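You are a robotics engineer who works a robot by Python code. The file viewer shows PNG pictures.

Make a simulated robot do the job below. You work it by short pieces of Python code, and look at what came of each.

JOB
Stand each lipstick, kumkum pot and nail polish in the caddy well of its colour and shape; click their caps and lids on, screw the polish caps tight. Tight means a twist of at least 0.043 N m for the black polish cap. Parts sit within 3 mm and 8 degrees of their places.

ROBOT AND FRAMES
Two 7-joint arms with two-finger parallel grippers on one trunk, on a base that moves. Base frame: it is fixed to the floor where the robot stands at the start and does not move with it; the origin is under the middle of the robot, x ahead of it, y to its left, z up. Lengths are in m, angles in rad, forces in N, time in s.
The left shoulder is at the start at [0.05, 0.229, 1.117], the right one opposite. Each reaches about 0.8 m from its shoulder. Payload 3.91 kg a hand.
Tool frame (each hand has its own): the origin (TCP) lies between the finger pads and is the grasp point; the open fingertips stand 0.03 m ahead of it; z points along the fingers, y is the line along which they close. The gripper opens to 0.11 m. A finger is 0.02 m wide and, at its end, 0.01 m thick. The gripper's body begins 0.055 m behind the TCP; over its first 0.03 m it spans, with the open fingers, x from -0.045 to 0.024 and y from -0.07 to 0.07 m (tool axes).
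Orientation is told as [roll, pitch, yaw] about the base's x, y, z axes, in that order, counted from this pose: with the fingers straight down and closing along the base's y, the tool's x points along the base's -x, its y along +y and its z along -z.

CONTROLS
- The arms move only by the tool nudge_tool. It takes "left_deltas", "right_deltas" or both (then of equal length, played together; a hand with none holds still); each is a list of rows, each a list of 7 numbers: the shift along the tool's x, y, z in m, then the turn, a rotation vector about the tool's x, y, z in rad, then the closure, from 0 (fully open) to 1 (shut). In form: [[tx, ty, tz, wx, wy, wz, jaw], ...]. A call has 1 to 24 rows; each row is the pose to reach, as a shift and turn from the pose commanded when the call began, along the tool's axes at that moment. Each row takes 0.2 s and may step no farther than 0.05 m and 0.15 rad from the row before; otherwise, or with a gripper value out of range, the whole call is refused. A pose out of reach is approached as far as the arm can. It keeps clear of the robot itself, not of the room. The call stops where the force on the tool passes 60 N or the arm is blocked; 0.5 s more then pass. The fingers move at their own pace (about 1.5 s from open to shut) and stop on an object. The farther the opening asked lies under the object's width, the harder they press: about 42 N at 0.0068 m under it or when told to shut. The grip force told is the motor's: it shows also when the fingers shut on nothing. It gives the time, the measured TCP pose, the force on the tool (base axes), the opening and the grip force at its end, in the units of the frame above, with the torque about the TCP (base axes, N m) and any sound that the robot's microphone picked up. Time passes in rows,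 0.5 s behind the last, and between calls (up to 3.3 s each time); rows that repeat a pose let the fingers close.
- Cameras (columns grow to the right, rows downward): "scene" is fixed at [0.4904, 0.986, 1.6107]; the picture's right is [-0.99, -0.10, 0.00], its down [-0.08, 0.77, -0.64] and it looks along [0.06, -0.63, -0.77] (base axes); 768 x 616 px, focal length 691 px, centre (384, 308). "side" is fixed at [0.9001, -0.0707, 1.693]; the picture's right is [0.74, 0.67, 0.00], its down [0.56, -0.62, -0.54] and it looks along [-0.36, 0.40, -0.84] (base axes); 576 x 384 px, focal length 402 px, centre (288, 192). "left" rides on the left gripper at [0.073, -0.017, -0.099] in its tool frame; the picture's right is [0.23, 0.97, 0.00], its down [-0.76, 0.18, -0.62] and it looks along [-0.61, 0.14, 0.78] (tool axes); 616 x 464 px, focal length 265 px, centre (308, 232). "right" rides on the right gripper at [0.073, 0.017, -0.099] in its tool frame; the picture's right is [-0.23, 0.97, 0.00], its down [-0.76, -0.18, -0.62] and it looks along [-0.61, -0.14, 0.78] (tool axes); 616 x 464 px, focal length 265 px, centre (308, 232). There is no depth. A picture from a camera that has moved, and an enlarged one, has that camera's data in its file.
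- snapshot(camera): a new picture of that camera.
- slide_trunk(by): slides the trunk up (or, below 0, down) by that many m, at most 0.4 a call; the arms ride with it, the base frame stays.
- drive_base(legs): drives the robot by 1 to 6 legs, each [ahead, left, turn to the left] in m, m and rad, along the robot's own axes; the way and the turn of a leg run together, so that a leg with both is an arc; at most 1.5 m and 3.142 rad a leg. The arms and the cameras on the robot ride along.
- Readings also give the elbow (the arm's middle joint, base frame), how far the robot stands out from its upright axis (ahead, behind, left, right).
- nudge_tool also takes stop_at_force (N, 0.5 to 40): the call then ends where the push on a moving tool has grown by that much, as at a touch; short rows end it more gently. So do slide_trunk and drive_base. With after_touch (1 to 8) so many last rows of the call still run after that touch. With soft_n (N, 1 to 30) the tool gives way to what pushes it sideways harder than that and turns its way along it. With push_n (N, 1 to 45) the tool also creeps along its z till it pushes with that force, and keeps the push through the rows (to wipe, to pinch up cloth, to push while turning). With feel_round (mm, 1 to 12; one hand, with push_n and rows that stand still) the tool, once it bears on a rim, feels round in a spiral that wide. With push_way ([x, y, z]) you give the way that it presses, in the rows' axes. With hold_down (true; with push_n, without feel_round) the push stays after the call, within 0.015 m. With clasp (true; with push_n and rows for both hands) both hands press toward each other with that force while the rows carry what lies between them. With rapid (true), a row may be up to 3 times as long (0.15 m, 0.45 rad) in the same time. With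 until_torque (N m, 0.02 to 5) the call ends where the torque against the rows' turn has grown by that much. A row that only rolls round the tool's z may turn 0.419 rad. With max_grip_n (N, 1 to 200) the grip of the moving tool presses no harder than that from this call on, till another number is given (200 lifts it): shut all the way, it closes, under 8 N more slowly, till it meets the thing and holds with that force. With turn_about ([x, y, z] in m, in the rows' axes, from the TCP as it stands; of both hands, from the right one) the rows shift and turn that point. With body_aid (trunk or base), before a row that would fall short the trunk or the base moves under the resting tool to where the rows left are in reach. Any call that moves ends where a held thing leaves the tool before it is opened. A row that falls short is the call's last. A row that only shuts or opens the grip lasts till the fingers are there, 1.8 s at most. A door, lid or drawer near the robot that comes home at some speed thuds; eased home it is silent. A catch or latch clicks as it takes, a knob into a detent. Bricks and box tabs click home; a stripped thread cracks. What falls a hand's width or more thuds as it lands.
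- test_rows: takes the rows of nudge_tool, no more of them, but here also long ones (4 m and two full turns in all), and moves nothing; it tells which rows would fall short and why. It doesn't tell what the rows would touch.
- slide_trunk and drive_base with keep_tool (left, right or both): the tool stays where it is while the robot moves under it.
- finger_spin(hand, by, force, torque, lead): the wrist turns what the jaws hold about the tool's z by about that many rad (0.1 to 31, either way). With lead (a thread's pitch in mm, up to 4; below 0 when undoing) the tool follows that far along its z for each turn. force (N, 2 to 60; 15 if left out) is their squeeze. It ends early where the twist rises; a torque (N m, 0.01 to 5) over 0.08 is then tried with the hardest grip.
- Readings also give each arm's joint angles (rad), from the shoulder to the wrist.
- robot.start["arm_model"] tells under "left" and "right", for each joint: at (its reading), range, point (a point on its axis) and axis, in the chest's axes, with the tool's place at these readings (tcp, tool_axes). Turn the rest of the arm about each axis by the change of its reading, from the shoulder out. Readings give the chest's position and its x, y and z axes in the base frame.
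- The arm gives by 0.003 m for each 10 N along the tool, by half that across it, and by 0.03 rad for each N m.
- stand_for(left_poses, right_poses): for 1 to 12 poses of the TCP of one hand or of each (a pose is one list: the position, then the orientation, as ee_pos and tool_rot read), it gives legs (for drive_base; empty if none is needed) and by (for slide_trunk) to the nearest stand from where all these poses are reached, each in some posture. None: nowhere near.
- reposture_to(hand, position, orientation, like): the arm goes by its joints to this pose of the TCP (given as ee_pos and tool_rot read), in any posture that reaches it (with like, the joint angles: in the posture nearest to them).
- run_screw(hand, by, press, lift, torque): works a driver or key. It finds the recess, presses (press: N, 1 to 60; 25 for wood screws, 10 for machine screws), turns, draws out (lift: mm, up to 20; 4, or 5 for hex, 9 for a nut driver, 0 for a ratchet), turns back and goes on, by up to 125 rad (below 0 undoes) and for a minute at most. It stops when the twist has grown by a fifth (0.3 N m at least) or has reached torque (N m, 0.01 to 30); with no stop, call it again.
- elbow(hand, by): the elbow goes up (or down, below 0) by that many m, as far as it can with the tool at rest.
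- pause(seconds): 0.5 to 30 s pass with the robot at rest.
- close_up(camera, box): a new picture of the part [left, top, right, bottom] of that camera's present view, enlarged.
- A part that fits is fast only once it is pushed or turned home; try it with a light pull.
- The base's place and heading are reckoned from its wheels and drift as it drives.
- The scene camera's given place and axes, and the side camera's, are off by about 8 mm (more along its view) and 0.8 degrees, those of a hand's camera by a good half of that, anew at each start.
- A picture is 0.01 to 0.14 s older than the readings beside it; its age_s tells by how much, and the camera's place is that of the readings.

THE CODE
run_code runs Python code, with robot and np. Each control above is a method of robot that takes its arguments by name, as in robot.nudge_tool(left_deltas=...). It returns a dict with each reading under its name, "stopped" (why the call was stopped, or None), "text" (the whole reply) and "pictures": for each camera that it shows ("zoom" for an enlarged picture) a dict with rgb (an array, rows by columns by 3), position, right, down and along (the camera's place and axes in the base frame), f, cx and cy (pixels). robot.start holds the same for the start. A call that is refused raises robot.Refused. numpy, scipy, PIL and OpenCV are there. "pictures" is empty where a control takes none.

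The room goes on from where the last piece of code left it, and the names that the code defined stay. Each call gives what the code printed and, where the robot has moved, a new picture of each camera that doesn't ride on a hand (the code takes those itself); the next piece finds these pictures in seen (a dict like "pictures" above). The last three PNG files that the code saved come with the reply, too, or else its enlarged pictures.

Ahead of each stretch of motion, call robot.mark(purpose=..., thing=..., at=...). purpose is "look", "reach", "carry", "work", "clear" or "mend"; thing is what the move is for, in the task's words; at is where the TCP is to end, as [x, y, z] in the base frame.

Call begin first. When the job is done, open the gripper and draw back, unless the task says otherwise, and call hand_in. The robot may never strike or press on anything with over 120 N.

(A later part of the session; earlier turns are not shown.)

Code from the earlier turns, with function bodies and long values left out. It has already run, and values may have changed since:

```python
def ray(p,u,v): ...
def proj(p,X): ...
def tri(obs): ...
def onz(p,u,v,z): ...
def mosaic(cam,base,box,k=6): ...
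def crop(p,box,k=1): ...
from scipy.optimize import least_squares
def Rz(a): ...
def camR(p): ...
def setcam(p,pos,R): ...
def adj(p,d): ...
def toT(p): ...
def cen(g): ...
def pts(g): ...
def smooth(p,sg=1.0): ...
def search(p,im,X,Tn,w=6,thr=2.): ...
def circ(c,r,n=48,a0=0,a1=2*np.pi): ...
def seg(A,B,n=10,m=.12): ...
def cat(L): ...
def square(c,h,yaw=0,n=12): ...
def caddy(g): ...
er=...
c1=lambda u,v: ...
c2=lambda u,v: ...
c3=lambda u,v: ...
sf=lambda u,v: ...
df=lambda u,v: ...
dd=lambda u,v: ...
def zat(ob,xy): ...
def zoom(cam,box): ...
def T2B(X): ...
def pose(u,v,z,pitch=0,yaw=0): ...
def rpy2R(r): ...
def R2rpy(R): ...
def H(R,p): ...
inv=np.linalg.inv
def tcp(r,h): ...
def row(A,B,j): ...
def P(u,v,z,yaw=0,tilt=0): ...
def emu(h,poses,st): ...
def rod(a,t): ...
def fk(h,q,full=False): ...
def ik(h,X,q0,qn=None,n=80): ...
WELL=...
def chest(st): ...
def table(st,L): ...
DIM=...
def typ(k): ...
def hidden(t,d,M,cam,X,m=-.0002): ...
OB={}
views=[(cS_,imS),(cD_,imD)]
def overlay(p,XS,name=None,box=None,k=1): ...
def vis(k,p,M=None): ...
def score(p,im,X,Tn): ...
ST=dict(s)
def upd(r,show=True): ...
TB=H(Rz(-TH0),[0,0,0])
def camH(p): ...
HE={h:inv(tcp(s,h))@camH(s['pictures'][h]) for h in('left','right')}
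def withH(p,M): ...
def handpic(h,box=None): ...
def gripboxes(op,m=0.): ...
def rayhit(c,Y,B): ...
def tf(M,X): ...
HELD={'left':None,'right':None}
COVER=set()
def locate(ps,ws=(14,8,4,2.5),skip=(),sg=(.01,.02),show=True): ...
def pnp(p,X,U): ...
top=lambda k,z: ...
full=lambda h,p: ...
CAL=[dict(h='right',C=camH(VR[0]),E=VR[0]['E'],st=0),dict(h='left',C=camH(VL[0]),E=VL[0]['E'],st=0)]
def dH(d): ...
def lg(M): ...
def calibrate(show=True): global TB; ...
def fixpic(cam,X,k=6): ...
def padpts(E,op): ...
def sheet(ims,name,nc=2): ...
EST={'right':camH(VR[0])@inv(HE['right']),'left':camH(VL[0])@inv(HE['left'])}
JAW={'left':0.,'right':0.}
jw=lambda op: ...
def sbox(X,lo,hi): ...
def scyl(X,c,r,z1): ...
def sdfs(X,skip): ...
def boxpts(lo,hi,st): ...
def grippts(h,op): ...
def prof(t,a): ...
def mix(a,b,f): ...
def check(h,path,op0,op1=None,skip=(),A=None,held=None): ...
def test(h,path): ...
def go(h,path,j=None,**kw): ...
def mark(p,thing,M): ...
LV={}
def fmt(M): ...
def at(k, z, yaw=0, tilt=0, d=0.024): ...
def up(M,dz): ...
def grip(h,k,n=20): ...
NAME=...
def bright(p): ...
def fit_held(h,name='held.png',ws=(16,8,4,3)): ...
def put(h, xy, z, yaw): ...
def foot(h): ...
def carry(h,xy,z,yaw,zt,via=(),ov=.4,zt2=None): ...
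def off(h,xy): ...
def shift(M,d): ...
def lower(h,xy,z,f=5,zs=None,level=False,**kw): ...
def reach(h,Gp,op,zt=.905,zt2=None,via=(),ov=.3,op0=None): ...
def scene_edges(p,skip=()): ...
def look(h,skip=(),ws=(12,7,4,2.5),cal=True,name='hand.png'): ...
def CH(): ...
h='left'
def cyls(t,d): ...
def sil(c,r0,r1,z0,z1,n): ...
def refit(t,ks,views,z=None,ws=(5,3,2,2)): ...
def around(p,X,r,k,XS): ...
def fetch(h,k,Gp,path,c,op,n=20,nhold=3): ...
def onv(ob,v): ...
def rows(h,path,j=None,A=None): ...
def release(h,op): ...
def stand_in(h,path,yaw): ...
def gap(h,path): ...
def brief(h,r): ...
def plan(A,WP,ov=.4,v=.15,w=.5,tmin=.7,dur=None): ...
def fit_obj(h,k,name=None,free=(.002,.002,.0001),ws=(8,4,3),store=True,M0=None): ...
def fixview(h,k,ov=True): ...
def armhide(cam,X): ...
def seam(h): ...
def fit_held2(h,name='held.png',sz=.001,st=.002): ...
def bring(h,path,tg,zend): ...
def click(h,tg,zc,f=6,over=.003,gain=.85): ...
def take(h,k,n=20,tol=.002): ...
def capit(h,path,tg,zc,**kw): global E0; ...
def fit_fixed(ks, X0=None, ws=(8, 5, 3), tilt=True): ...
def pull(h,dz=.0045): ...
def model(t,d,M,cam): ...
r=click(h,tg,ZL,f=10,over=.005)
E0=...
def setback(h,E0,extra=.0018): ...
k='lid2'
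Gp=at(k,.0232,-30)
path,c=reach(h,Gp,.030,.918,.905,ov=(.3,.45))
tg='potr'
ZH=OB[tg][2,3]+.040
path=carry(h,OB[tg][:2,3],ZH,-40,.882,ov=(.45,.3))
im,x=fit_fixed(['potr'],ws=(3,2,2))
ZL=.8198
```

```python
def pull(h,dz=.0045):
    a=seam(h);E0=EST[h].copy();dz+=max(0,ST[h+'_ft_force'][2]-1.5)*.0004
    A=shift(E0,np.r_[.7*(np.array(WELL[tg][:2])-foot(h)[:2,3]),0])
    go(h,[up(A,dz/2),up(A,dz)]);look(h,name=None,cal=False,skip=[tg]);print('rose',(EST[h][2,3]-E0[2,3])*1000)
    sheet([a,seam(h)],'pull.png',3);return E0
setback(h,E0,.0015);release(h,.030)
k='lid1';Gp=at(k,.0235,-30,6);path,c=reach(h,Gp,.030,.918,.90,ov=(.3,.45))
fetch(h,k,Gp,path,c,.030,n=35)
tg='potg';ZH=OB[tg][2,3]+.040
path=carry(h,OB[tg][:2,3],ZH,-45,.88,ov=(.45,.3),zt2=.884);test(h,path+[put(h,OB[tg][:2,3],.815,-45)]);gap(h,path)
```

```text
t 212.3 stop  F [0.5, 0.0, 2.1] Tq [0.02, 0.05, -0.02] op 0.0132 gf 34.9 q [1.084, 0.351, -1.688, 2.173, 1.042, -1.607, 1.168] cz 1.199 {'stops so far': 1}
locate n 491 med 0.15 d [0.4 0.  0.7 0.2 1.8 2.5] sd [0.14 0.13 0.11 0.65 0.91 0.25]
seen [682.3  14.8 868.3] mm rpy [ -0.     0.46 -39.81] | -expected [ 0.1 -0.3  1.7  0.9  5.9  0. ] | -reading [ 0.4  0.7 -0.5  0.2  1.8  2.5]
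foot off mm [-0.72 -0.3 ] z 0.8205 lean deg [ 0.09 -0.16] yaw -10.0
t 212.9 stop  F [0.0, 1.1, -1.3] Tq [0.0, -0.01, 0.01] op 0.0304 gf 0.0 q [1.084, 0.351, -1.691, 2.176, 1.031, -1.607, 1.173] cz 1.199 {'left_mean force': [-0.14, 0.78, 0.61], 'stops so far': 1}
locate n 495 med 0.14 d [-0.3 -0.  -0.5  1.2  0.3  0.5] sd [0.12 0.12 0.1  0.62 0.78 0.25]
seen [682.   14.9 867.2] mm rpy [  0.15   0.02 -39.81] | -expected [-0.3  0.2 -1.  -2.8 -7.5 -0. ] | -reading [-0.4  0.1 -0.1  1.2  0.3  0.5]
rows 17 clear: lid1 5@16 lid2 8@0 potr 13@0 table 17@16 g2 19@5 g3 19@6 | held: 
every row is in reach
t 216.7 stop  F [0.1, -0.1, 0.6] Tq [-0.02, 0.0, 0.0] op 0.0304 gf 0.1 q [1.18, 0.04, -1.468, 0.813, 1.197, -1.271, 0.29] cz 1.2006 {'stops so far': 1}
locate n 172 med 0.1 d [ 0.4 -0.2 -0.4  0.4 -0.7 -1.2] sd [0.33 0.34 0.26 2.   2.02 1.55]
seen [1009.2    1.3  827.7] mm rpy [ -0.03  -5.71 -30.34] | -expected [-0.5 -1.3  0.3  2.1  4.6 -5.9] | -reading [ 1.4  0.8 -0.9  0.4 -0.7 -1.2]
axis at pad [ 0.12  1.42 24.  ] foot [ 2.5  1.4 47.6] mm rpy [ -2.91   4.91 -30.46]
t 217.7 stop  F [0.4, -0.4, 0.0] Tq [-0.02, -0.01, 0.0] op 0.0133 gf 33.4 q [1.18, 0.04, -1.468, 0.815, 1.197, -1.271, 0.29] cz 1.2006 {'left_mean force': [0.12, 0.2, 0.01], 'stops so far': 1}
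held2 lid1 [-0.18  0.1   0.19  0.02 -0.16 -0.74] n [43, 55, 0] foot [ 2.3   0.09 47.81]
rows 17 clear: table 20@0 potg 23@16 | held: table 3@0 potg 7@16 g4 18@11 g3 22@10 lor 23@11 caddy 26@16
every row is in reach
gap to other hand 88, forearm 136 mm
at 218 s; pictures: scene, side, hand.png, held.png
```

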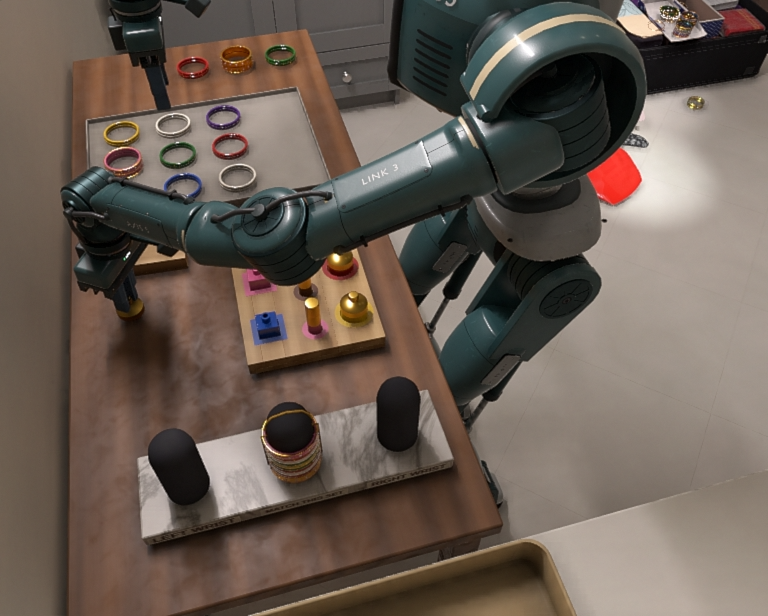

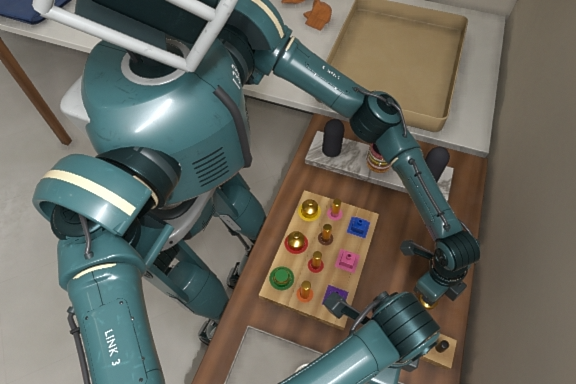

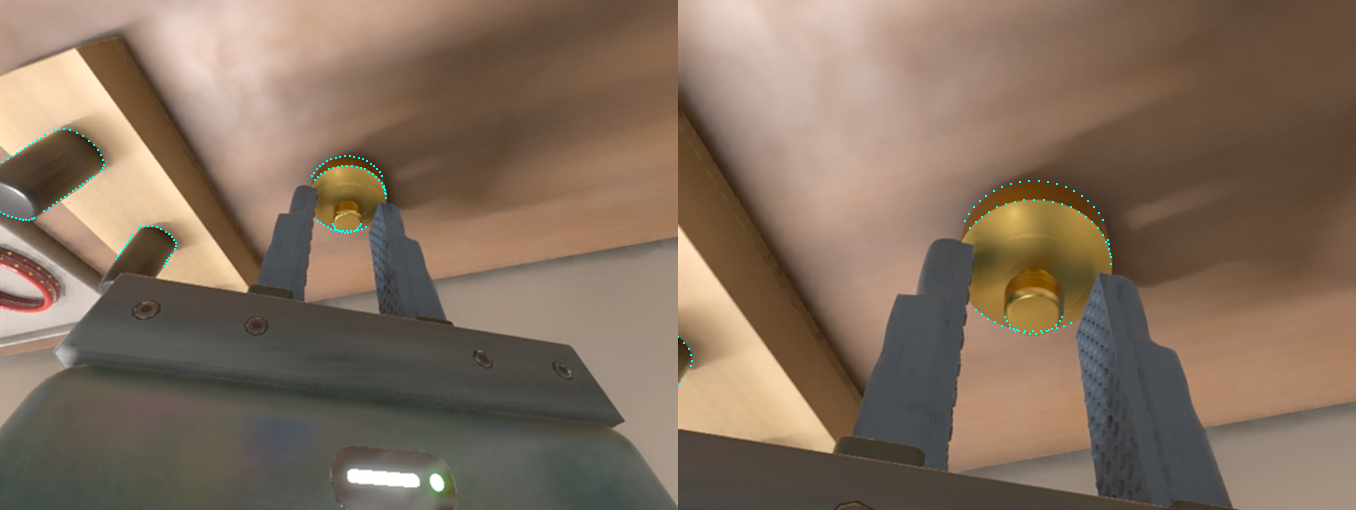

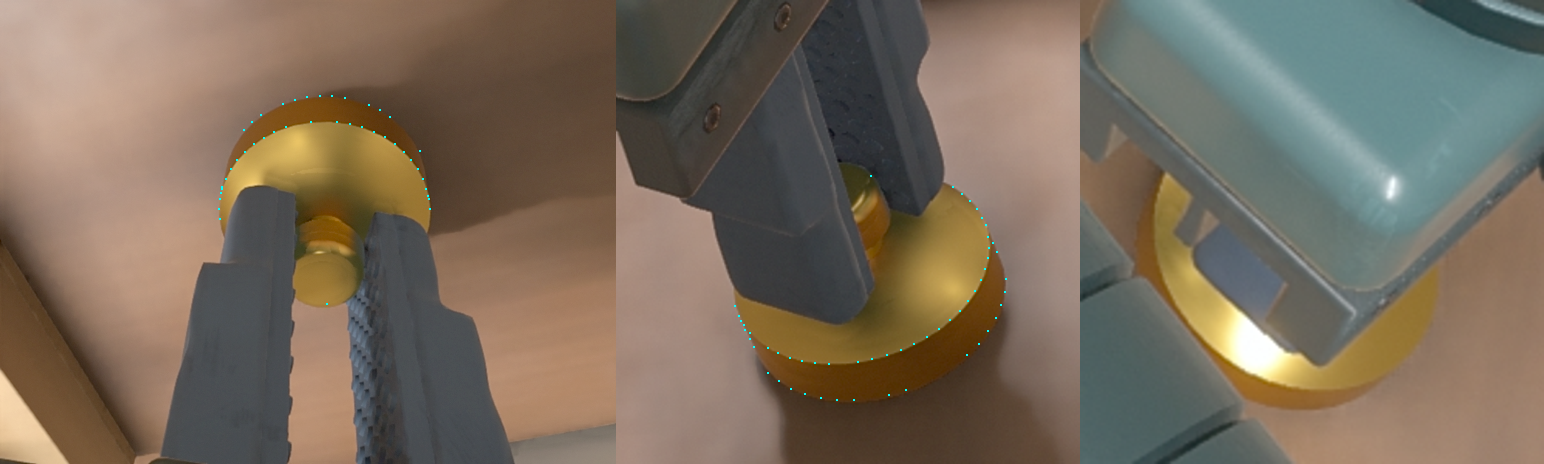

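```python
capit(h,path,tg,ZL,f=10,over=.005)
```

```text
every row is in reach
t 221.4 stop  F [-0.1, 0.9, -0.3] Tq [-0.01, 0.01, -0.02] op 0.0133 gf 33.7 q [1.114, 0.061, -1.702, 1.991, 0.995, -1.583, 1.185] cz 1.2004 {'stops so far': 1}
locate n 387 med 0.14 d [-0.2 -0.7 -0.9 -0.  -0.9  0.1] sd [0.11 0.14 0.12 0.75 0.71 0.27]
seen [680.  -79.8 878.3] mm rpy [  0.03  -5.92 -44.87] | -expected [-1.  -1.1 -1.8 -2.  -3.3  2.3] | -reading [ 0.7 -0.2 -0.  -0.  -0.9  0.1]
held2 lid1 [-0.21 -0.03  0.1   0.03 -0.09 -1.01] n [47, 0, 39] foot [ 2.09  0.06 47.91]
fit potg [-0.05 -0.26  0.  ] n 21
foot off mm [-0.64 -1.1 ] z 0.8305 lean deg [-0.19  0.12] yaw -14.43
t 223.4 stop stopped in row 6 (left hand): the force on the tool changed by as much as was asked; the commanded pose now li F [-0.4, 0.0, 0.5] Tq [-0.01, 0.01, 0.0] op 0.0133 gf 33.5 q [1.1, 0.07, -1.717, 1.979, 0.974, -1.564, 1.173] cz 1.2003 {'heard': 'snap', 'stops so far': 1}
locate n 403 med 0.15 d [-0.6 -0.5 -1.5  0.1 -1.1 -0.1] sd [0.11 0.12 0.1  0.65 0.74 0.26]
seen [681.6 -78.4 868.1] mm rpy [  0.05  -5.92 -44.89] | -expected [-0.5 -0.5 -1.4  0.1 -1.1 -0.1] | -reading [-0.5 -0.5 -1.4  0.1 -1.1 -0.1]
foot off mm [0.9  0.32] z 0.8202 lean deg [-0.2   0.11] yaw -14.44
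t 224.1 stop  F [-0.5, 0.1, -1.4] Tq [0.0, -0.03, -0.01] op 0.0133 gf 33.7 q [1.105, 0.07, -1.709, 1.986, 0.983, -1.573, 1.175] cz 1.2004 {'stops so far': 1}
locate n 412 med 0.15 d [ 0.8  0.3 -0.6  0.3 -1.1  0.1] sd [0.1  0.12 0.1  0.67 0.69 0.25]
seen [681.6 -78.  871.7] mm rpy [  0.05  -5.91 -44.87] | -expected [ 0.7  0.1 -0.9  0.1 -0.   0.2] | -reading [ 1.1  0.5 -0.1  0.3 -1.1  0.1]
rose 3.6152803930215027
at 224 s; pictures: scene, side, over.png, pull.png
```

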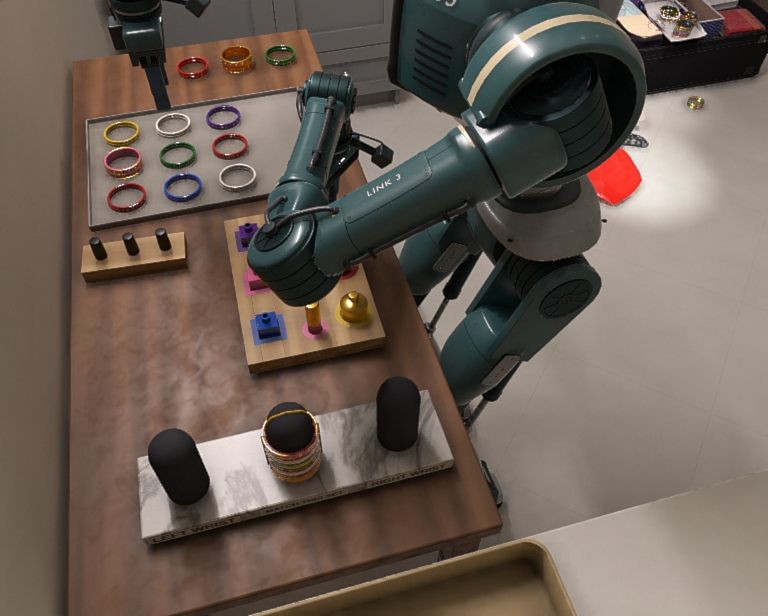

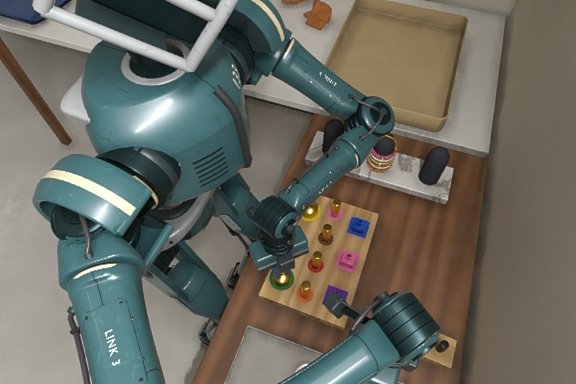

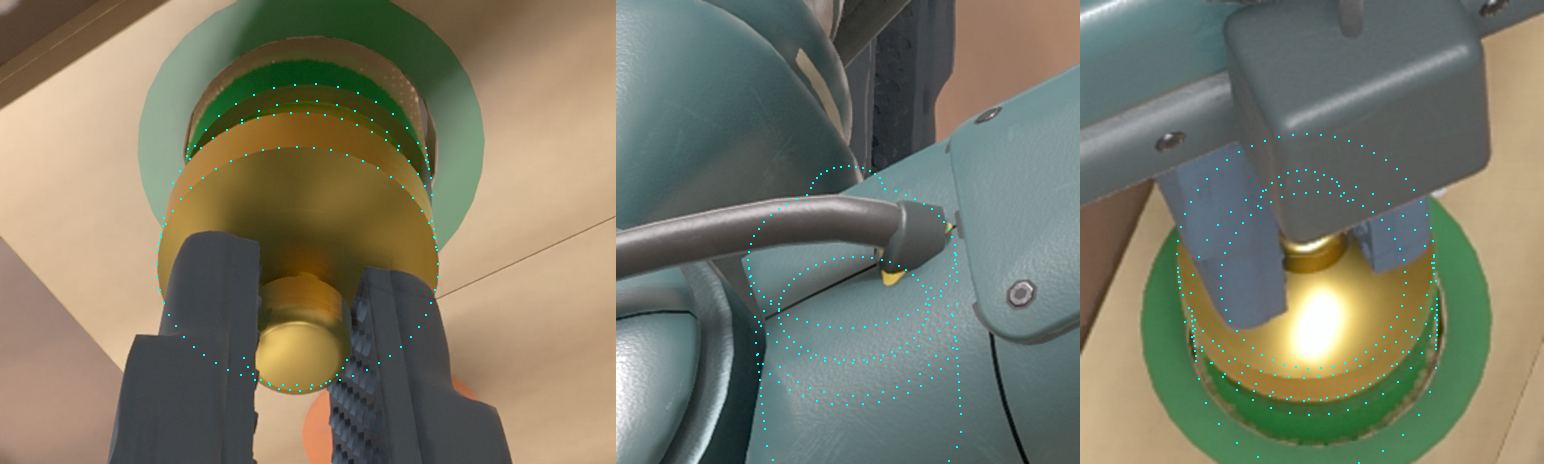

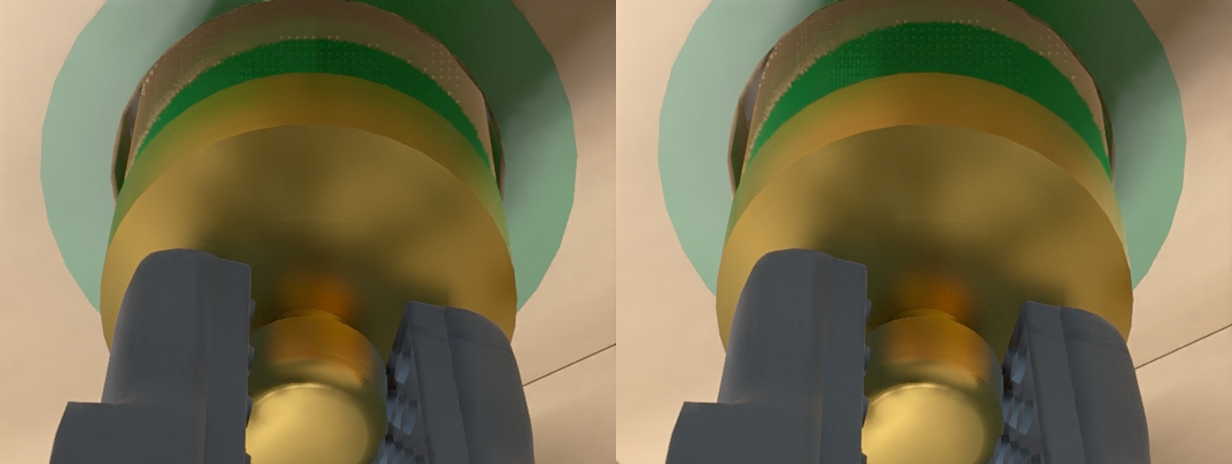

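```python
setback(h,E0,.0015);release(h,.032)
Pk=P(.745,.39,1.085,-45);path=plan(EST[h],[up(EST[h],.08),P(.765,.15,1.0,-45),Pk],ov=(.3,.42));c=check(h,path,.032)
assert test(h,path) and c>.003
mark('clear',NAME['lid1'],Pk);go(h,path,[JAW[h]]*5+[0.]*(len(path)-5));look(h,name=None)
h='right';k='k3';Gp=at(k,.017,0)
mark('reach',NAME[k],Gp)
r=upd(robot.slide_trunk(by=-0.075),False);brief(h,r)
for hh in EST:EST[hh]=TB@tcp(ST,hh)
look('left',name=None);look(h)
calibrate()
for hh in LV:EST[hh]=camH(LV[hh][0])@inv(HE[hh])
ims=[]
for ks in(['bpur'],['bpink'],['bblue'],['k3']):ims+=fit_fixed(ks,ws=(3,2,2))[0]
sheet(ims[::2]+ims[1::2],'o1.png',4)
```

```text
t 224.8 stop  F [-0.2, 0.4, 3.7] Tq [0.01, 0.0, -0.01] op 0.0133 gf 33.1 q [1.098, 0.072, -1.717, 1.983, 0.972, -1.566, 1.175] cz 1.2005 {'stops so far': 1}
locate n 404 med 0.15 d [ 0.1  1.   0.9  0.2 -1.1 -0. ] sd [0.1  0.12 0.1  0.66 0.7  0.26]
seen [680.5 -77.9 868.4] mm rpy [  0.05  -5.92 -44.88] | -expected [-0.4  0.1  1.7 -0.1  0.  -0.1] | -reading [ 0.9  1.9  0.2  0.2 -1.1 -0. ]
foot off mm [-0.01  0.1 ] z 0.8205 lean deg [-0.2   0.11] yaw -14.44
t 225.6 stop  F [-0.5, 1.0, -0.6] Tq [0.0, 0.0, 0.04] op 0.0323 gf 0.0 q [1.096, 0.072, -1.719, 1.981, 0.97, -1.564, 1.175] cz 1.2004 {'left_mean force': [-0.28, 0.39, 1.36], 'stops so far': 1}
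locate n 351 med 0.14 d [ 0.1  0.  -1.1 -0.3 -1.5 -0.5] sd [0.12 0.12 0.12 0.62 0.82 0.3 ]
seen [680.4 -77.9 867. ] mm rpy [  0.04  -5.95 -44.91] | -expected [-0.1 -0.1 -1.4 -0.5 -0.4 -0.4] | -reading [ 0.5  0.  -0.6 -0.3 -1.5 -0.5]
rows 19 clear: lid1 7@0 potg 13@0 | held: 
every row is in reach
t 229.9 stop  F [-0.4, 0.3, 0.8] Tq [-0.04, 0.01, -0.01] op 0.1098 gf 0.1 q [1.335, 1.653, -1.072, 2.197, 1.745, -1.775, -0.195] cz 1.2011 {'stops so far': 1}
locate n 124 med 0.15 d [  0.9  15.5 -30.2 -55.5 -31.9 -25.8] sd [1.53 0.79 1.34 2.49 3.36 1.46]
seen [ 747.4  397.1 1059.3] mm rpy [ -1.08  -3.36 -46.51] | -expected [  2.4   7.1 -25.7 -55.2 -27.4 -26.8] | -reading [  3.5   9.6 -25.9 -55.5 -31.9 -25.8]
t 231.3 stop  F [-0.2, -0.1, -0.2] Tq [-0.03, -0.04, 0.0] op 0.0538 gf 0.1 q [1.639, 0.815, -1.602, 1.763, -1.517, 1.578, -2.206] cz 1.124 {'stops so far': 1}
locate n 66 med 0.08 d [-0.3  1.3 -0.7  0.5  0.5 -0.9] sd [0.71 0.81 1.52 1.82 1.66 0.93]
seen [ 744.6  389.5 1011.9] mm rpy [ -0.17   0.24 -45.05] | -expected [-0.4  1.3 -0.7  0.5  0.5 -0.9] | -reading [-0.4  1.3 -0.7  0.5  0.5 -0.9]
locate n 166 med 0.07 d [  2.7   0.4   5.2 -12.4  13.8   6.6] sd [1.47 1.59 1.52 6.3  5.78 3.71]
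seen [ 898.6 -223.5  958.9] mm rpy [-0.56  0.97 -0.22] | -expected [  1.4  -0.5   4.4 -12.4  13.8   6.6] | -reading [  1.4  -0.5   4.4 -12.4  13.8   6.6]
cal [  0.4  -3.4  -1.4  -1.5  -2.   -4.5  -0.9  -4.7  -2.7   5.3  -1.9  -5.    1.   -1.4   0.4  -0.4   0.7  -5.    6.8   2.1 -17.7   8.    2.3 -17.9] rms 3.23
['bpur'] shift mm [-0.19 -0.1  -0.23] turn deg [-0.31  0.57  0.45] n [92, 96] | off well [-0.11 -0.31] z [0.792]
['bpink'] shift mm [-0.41  0.01 -0.18] turn deg [0.25 0.87 0.03] n [91, 122] | off well [-0.23 -0.53] z [0.7922]
['bblue'] shift mm [-0.68 -0.2  -0.07] turn deg [-0.27  1.2   0.21] n [88, 110] | off well [-0.31 -0.46] z [0.7922]
['k3'] shift mm [-0.05  0.3   1.28] turn deg [-2.3  -0.49  0.  ] n [47, 0] | off well  z [0.8069]
at 231 s; pictures: scene, side, hand.png, o1.png
```

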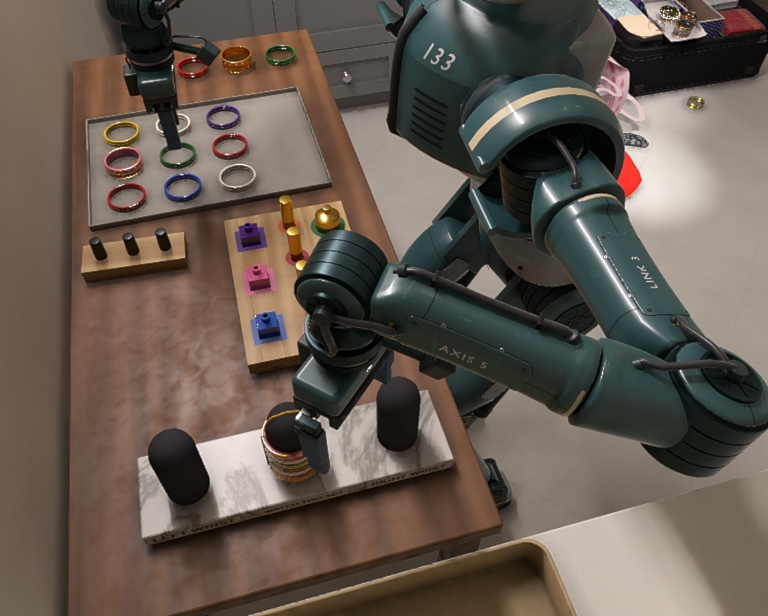

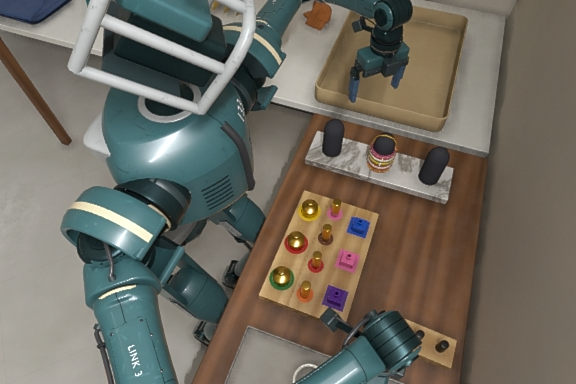

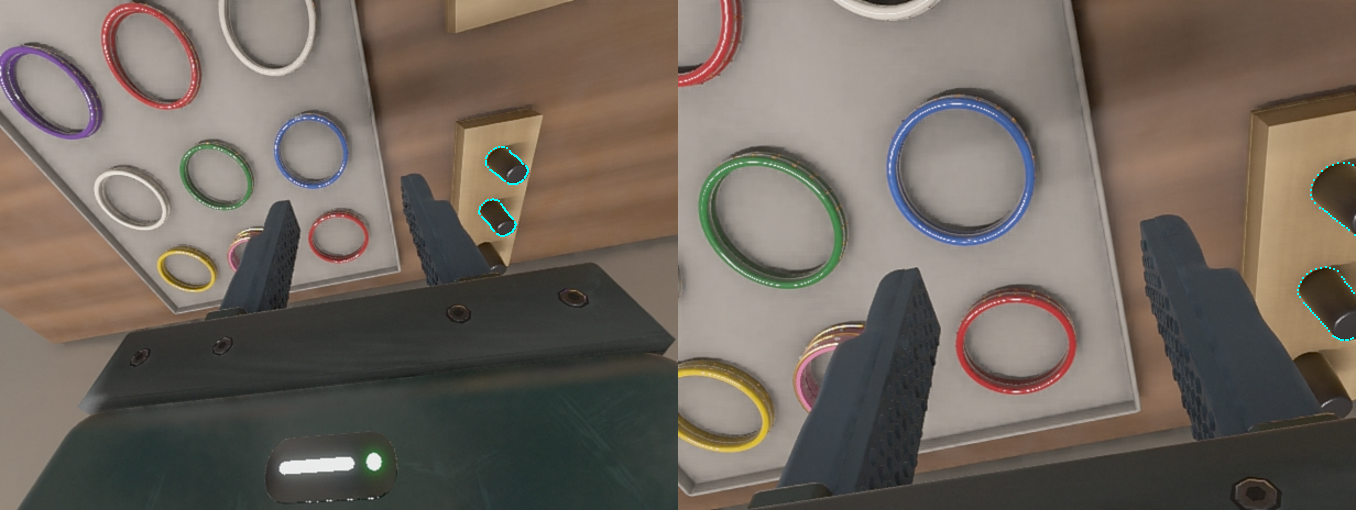

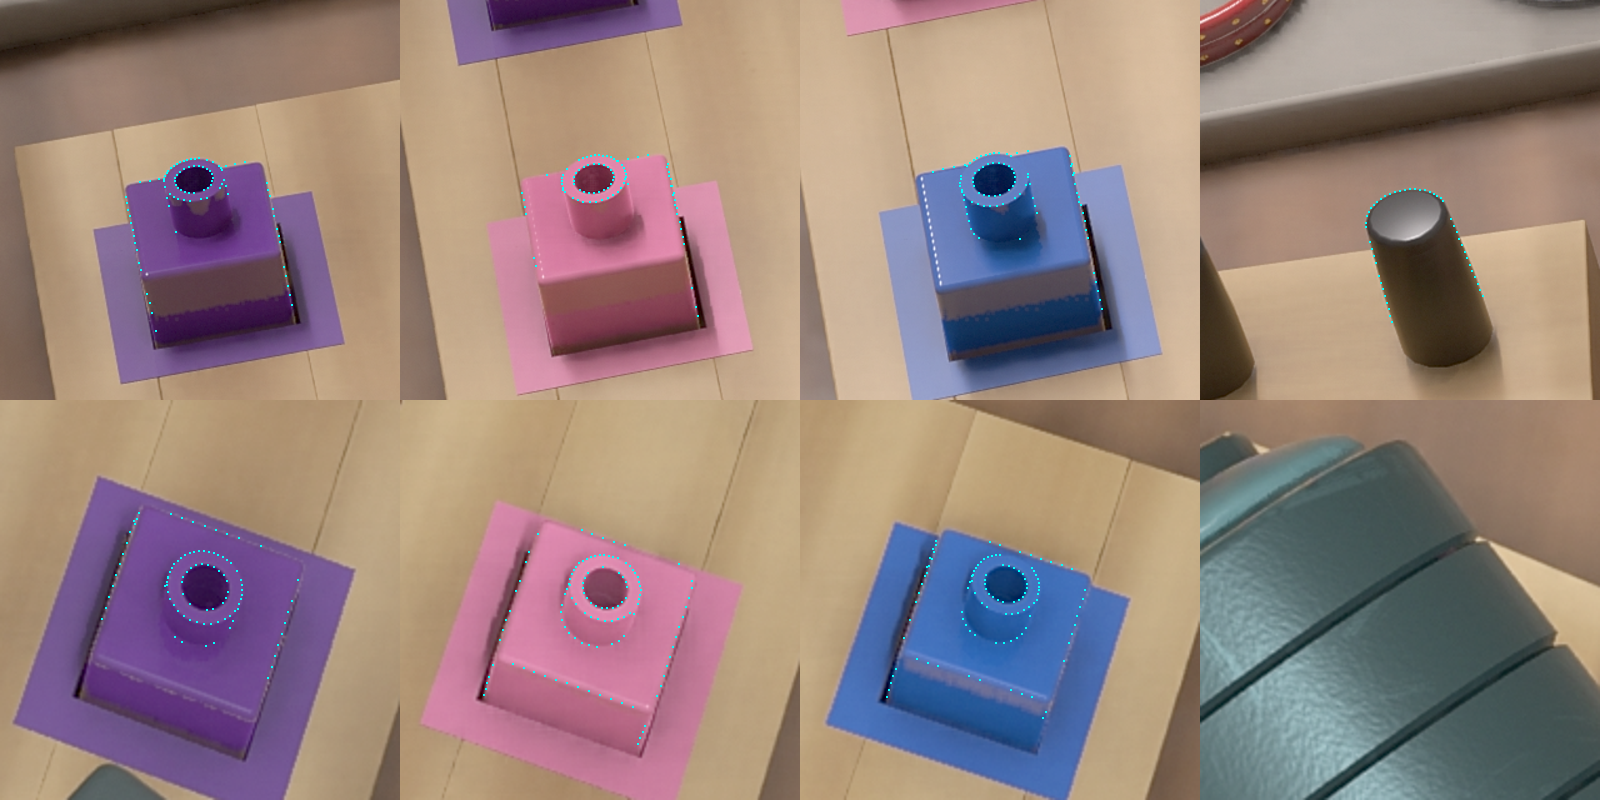

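```python
del CAL[-3:];calibrate()
def rect(c,a,b,yaw,n=24):
    Pn=[np.array(c)+Rz(yaw)@[i*a,j*b,0] for i,j in((-1,1),(1,1),(1,-1),(-1,-1))]
    return cat([seg(Pn[i],Pn[(i+1)%4],n,.04) for i in range(4)])
RK=np.array([.9968,-.1004,.805,.0803,.030,-.048])
rack=lambda x:rect(x[:3],*x[3:])
for w in(5,3,2):
    X,Tn=rack(RK);EE=[search(p,im,X,Tn,w,4) for p,im in views]
    o=least_squares(lambda x:np.concatenate([er(p,rack(x)[0],e) for (p,im),e in zip(views,EE)]),RK,x_scale=.001,loss='cauchy',f_scale=.5);RK=o.x
print(RK*1000,np.median(abs(o.fun)))
_m4=model
def model(t,d,M,cam):
    if t!='k':return _m4(t,d,M,cam)
    c=M[:3,:3].T@(np.array(cam)-M[:3,3]);L,az,da=sil(c,d[0],d[1],0,d[2],14)
    L+=[circ([0,0,d[2]],d[3],16,az+2.,az+2*np.pi-2.),circ([0,0,0],d[4],16,az-1.4,az+1.4)]
    X,Tn=cat(L);return tf(M,X),Tn@M[:3,:3].T
DIM['k']=np.array([.010,.0084,.0357,.0079,.010]);refit('k',['k1','k2','k3'],views,RK[2],ws=(4,3,2))
_se2=scene_edges
def scene_edges(p,skip=()):
    X,Tn,W=_se2(p,skip);cam=np.array(p['position']);Y,T2=rack(RK);a=proj(p,Y);E=camH(p)@inv(HE[p['h']])
    ok=(a[:,0]>0)&(a[:,0]<616)&(a[:,1]>0)&(a[:,1]<464)&((Y-cam)@p['along']>.02)&~rayhit(HE[p['h']][:3,3],tf(inv(E),Y),gripboxes(p['op'],.002))
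    for k in OB:
        hd=HELD[p['h']];M=E@hd[1] if hd and hd[0]==k else OB[k]
        if typ(k) in'kbg':ok&=~hidden(typ(k),DIM[typ(k)],M,cam,Y,.0005)
    return np.r_[X,Y[ok]],np.r_[Tn,T2[ok]],np.r_[W,np.full(ok.sum(),.4)]
for hh in EST:EST[hh]=TB@tcp(ST,hh)
look(h)
Gp=at(k,.018,5);path=plan(EST[h],[up(Gp,.06),up(Gp,.012)],ov=.4);c=check(h,path,.054,.032);test(h,path)
for tg_ in('bpur','bpink','bblue'):
    for y in(20,40,60):
        M=P(*WELL[tg_][:2],.875,y);print(tg_,y,ik(h,inv(CH())@M,ST['right_joint angles'])[0].round(2))
```

```text
cal [  0.3  -3.3  -1.3  -1.2  -2.1  -4.8  -0.9  -4.7  -2.4   5.3  -2.2  -4.7   1.1  -0.9   0.3  -0.4   0.7  -5.    6.8   2.5 -17.6   7.9   2.8 -18. ] rms 0.99
[ 997.007  -100.3651  805.0648   80.1646   30.0188  -47.9767] 0.07317608708989233
k [10.2102  8.4862 35.6259  8.2819  9.5027] 0.11371752181901251
   k1 [1047.1845 -102.7742  805.0648]
   k2 [ 997.0171 -100.3381  805.0648]
   k3 [946.8636 -97.9223 805.0648]
locate n 199 med 0.07 d [ 0.3  0.4  0.4 -4.   1.4 -0.6] sd [0.88 1.06 0.96 4.56 3.56 1.75]
seen [ 897.5 -223.1  954.8] mm rpy [-0.05  0.27 -0.61] | -expected [ 0.1 -0.1  0.4 -4.   1.4 -0.6] | -reading [ 0.1 -0.1  0.4 -4.   1.4 -0.6]
rows 9 clear: k3 6@7 rack 24@8 | held: 
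every row is in reach
bpur 20 [ 1.49  0.51 -1.68  1.97 -1.69  1.46 -2.04]
bpur 40 [ 1.5   0.5  -1.69  1.97 -1.69  1.45 -2.39]
bpur 60 [ 1.51  0.5  -1.7   1.97 -1.68  1.44 -2.74]
bpink 20 [ 1.49  0.2  -1.67  1.76 -1.67  1.47 -1.94]
bpink 40 [ 1.5   0.2  -1.68  1.76 -1.67  1.46 -2.29]
bpink 60 [ 1.5   0.19 -1.69  1.76 -1.66  1.45 -2.64]
bblue 20 [ 1.49 -0.11 -1.67  1.45 -1.64  1.47 -1.94]
bblue 40 [ 1.49 -0.11 -1.68  1.45 -1.64  1.46 -2.29]
bblue 60 [ 1.49 -0.11 -1.68  1.45 -1.63  1.46 -2.64]
at 231 s; pictures: scene, side, hand.png
```

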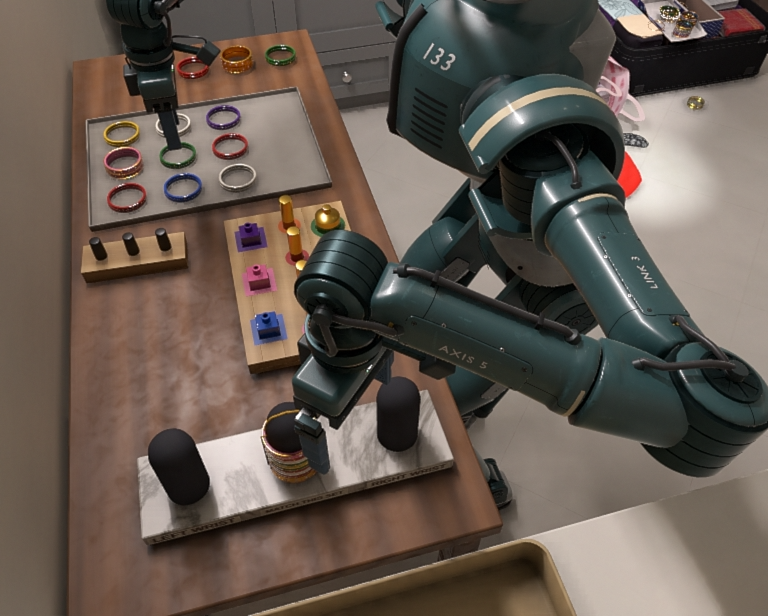

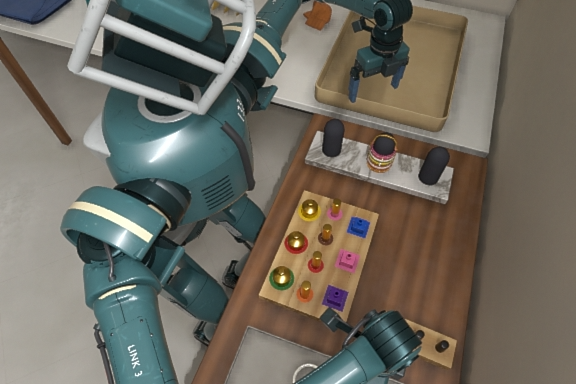

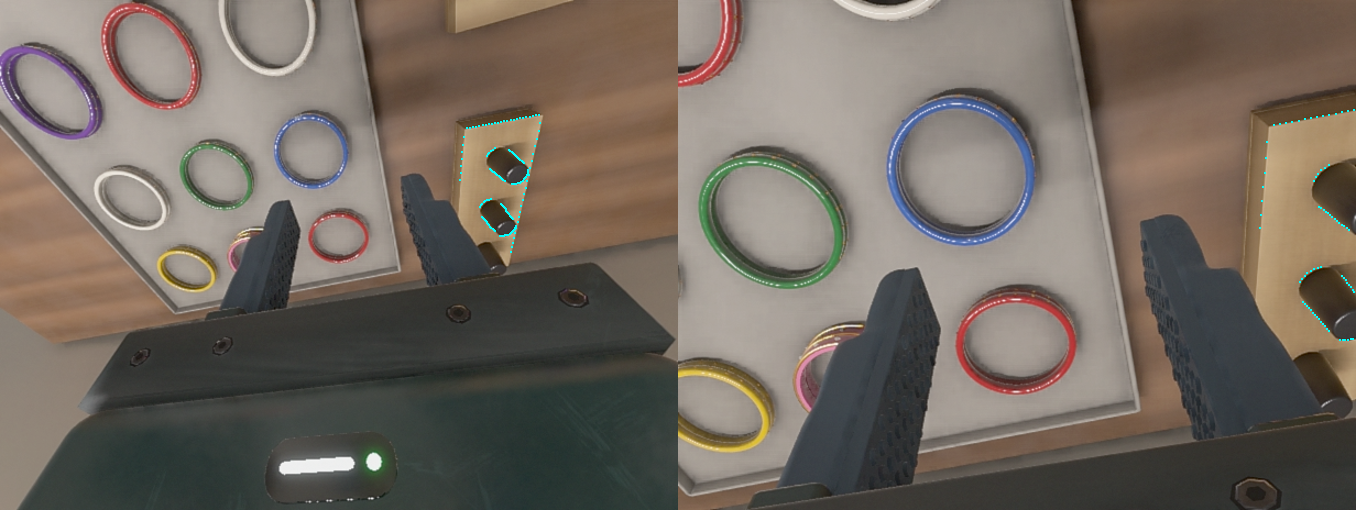

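```python
def fetch_k(h,k,Gp,path,c,nhold=0):
    assert test(h,path+[Gp]) and c>.003
    mark('reach',NAME[k],Gp);r=go(h,path,[JAW[h]]*nhold+[jw(.032)]*(len(path)-nhold),max_grip_n=200);assert not r['stopped']
    look(h,name=None)
    go(h,plan(EST[h],[Gp],tmin=.6,dur=[.6]));take(h,k,15,.0018)
fetch_k(h,k,Gp,path,c)
tg='bpur';ZN=OB[tg][2,3]+DIM['b'][3]
path=carry(h,OB[tg][:2,3],ZN+.029,50,.875,ov=(.25,.4),zt2=.88);test(h,path)
```

```text
every row is in reach
t 233.4 stop  F [-0.4, 0.7, -0.9] Tq [0.02, 0.02, 0.0] op 0.0318 gf 0.1 q [1.463, 0.38, -1.662, 1.396, -1.644, 1.422, -2.225] cz 1.124 {'stops so far': 1}
locate n 181 med 0.08 d [ 0.9  0.1 -1.4  0.4  2.9  0.8] sd [0.42 0.31 0.24 1.84 2.81 1.27]
seen [947.4 -97.3 856.3] mm rpy [0.1  0.19 4.97] | -expected [ 0.5  0.7 -2.7  1.4  3.5 -0.6] | -reading [ 0.7 -0.2 -0.5  0.4  2.9  0.8]
t 234.3 stop  F [-0.4, 0.2, -0.1] Tq [-0.05, -0.02, -0.02] op 0.0318 gf 0.0 q [1.45, 0.38, -1.669, 1.393, -1.655, 1.407, -2.227] cz 1.124 {'stops so far': 1}
locate n 178 med 0.07 d [ 0.7  0.   0.6  0.2  0.7 -0.4] sd [0.29 0.26 0.19 1.68 2.   1.22]
seen [947.1 -98.2 848.3] mm rpy [0.08 0.06 4.9 ] | -expected [ 0.2 -0.3  1.2  1.3  1.2 -1.7] | -reading [ 1.   0.3 -0.2  0.2  0.7 -0.4]
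axis at pad [ 0.18  0.28 24.  ] foot [ 0.2  0.3 43.2] mm rpy [ 0.07 -0.07  4.9 ]
t 235.7 stop  F [0.0, 0.9, 0.4] Tq [-0.01, 0.01, -0.01] op 0.0188 gf 12.2 q [1.45, 0.38, -1.669, 1.393, -1.655, 1.407, -2.227] cz 1.124 {'right_mean force': [-0.01, 0.09, 0.06], 'stops so far': 1}
held2 k3 [-0.22 -0.23 -0.06  0.    0.05 -0.05] n [31, 5, 0] foot [-0.06 -0.23 43.13]
rows 15 clear: rack 16@0 k2 28@0 | held: rack -21@0 table 4@0 bpur 5@14 k2 30@0
every row is in reach
at 236 s; pictures: scene, side, hand.png, held.png
```

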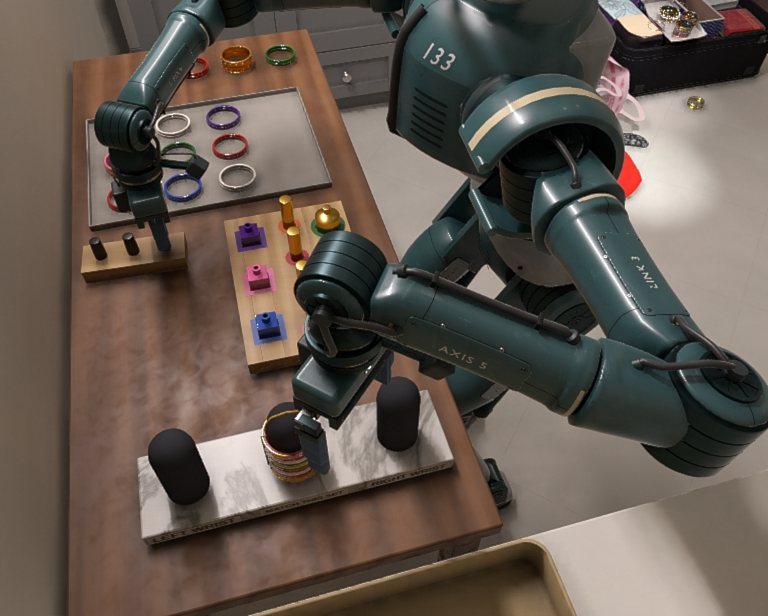

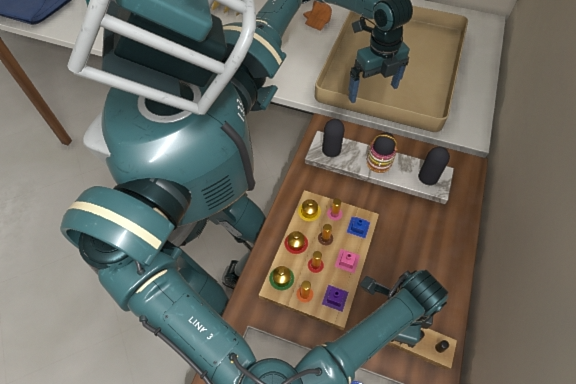

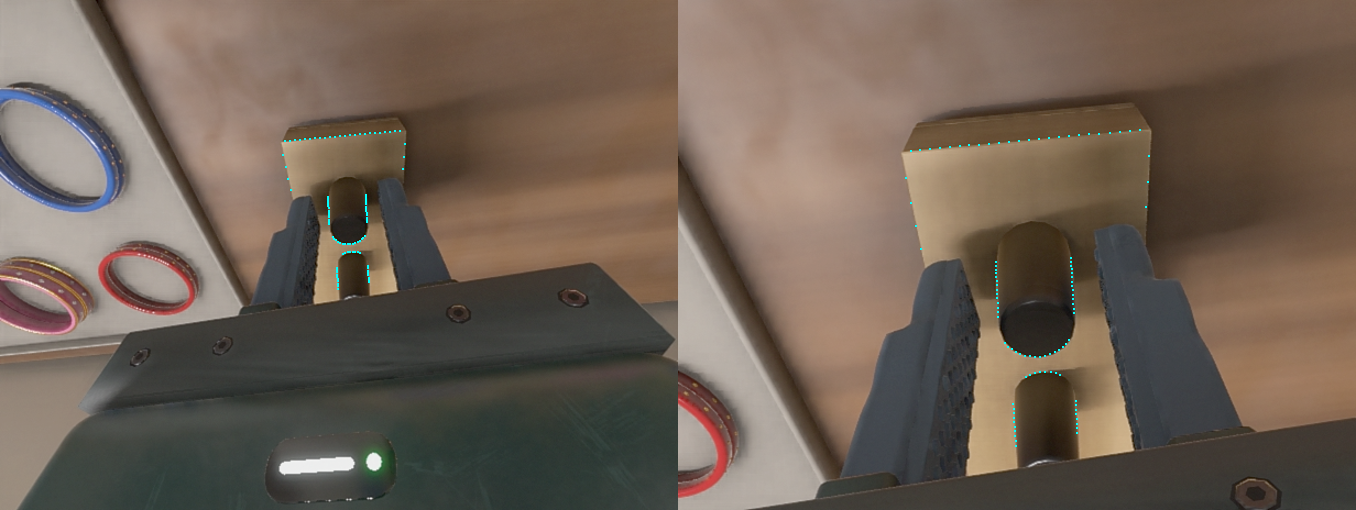

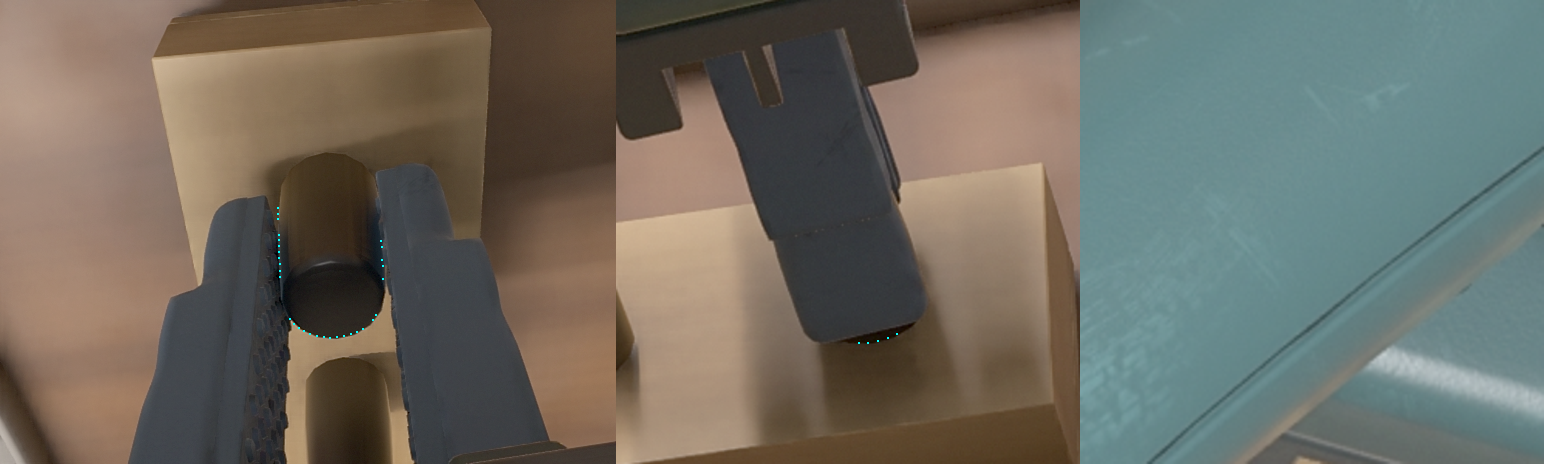

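```python
def model(t,d,M,cam):
    if t!='k':return _m4(t,d,M,cam)
    c=M[:3,:3].T@(np.array(cam)-M[:3,3]);L,az,da=sil(c,d[0],d[1],0,d[2],14)
    L+=[circ([0,0,d[2]],d[3],16,az+2.,az+2*np.pi-2.),circ([0,0,d[4]],d[0],16,az-1.1,az+1.1)]
    X,Tn=cat(L);return tf(M,X),Tn@M[:3,:3].T
DIM['k'][4]=.001;refit('k',['k1','k2','k3'],views,RK[2],ws=(3,2))
ZK=.831
bring(h,path,tg,ZK)
```

```text
k [ 9.9888  8.6951 36.0516  8.0302  0.7479] 0.198502614908496
   k1 [1047.1757 -102.5764  805.0648]
   k2 [ 997.0052 -100.1483  805.0648]
   k3 [946.8349 -97.732  805.0648]
every row is in reach
t 239.0 stop  F [1.1, -0.2, 0.2] Tq [-0.02, 0.01, -0.01] op 0.0188 gf 11.8 q [1.553, 0.52, -1.641, 1.998, -1.618, 1.503, -2.557] cz 1.1262 {'stops so far': 1}
locate n 612 med 0.15 d [-0.5 -1.2 -0.7  2.4 -3.2  2.2] sd [0.14 0.12 0.11 0.63 0.64 0.23]
seen [809.2 -82.  910.3] mm rpy [-0.01 -0.22 50.14] | -expected [-1.8 -1.9 -0.4  2.7 -4.4  2.5] | -reading [ 1.3  0.2 -0.5  2.4 -3.2  2.2]
held2 k3 [ 0.02  0.01 -0.   -0.03  0.06 -0.  ] n [49, 27, 0] foot [-0.04 -0.22 43.13]
fit bpur [0.24 0.05 0.01] n 68
foot off mm [-1.89 -1.87] z 0.8672 lean deg [-0.25 -0.16] yaw 45.24
at 239 s; pictures: scene, side, over.png
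```

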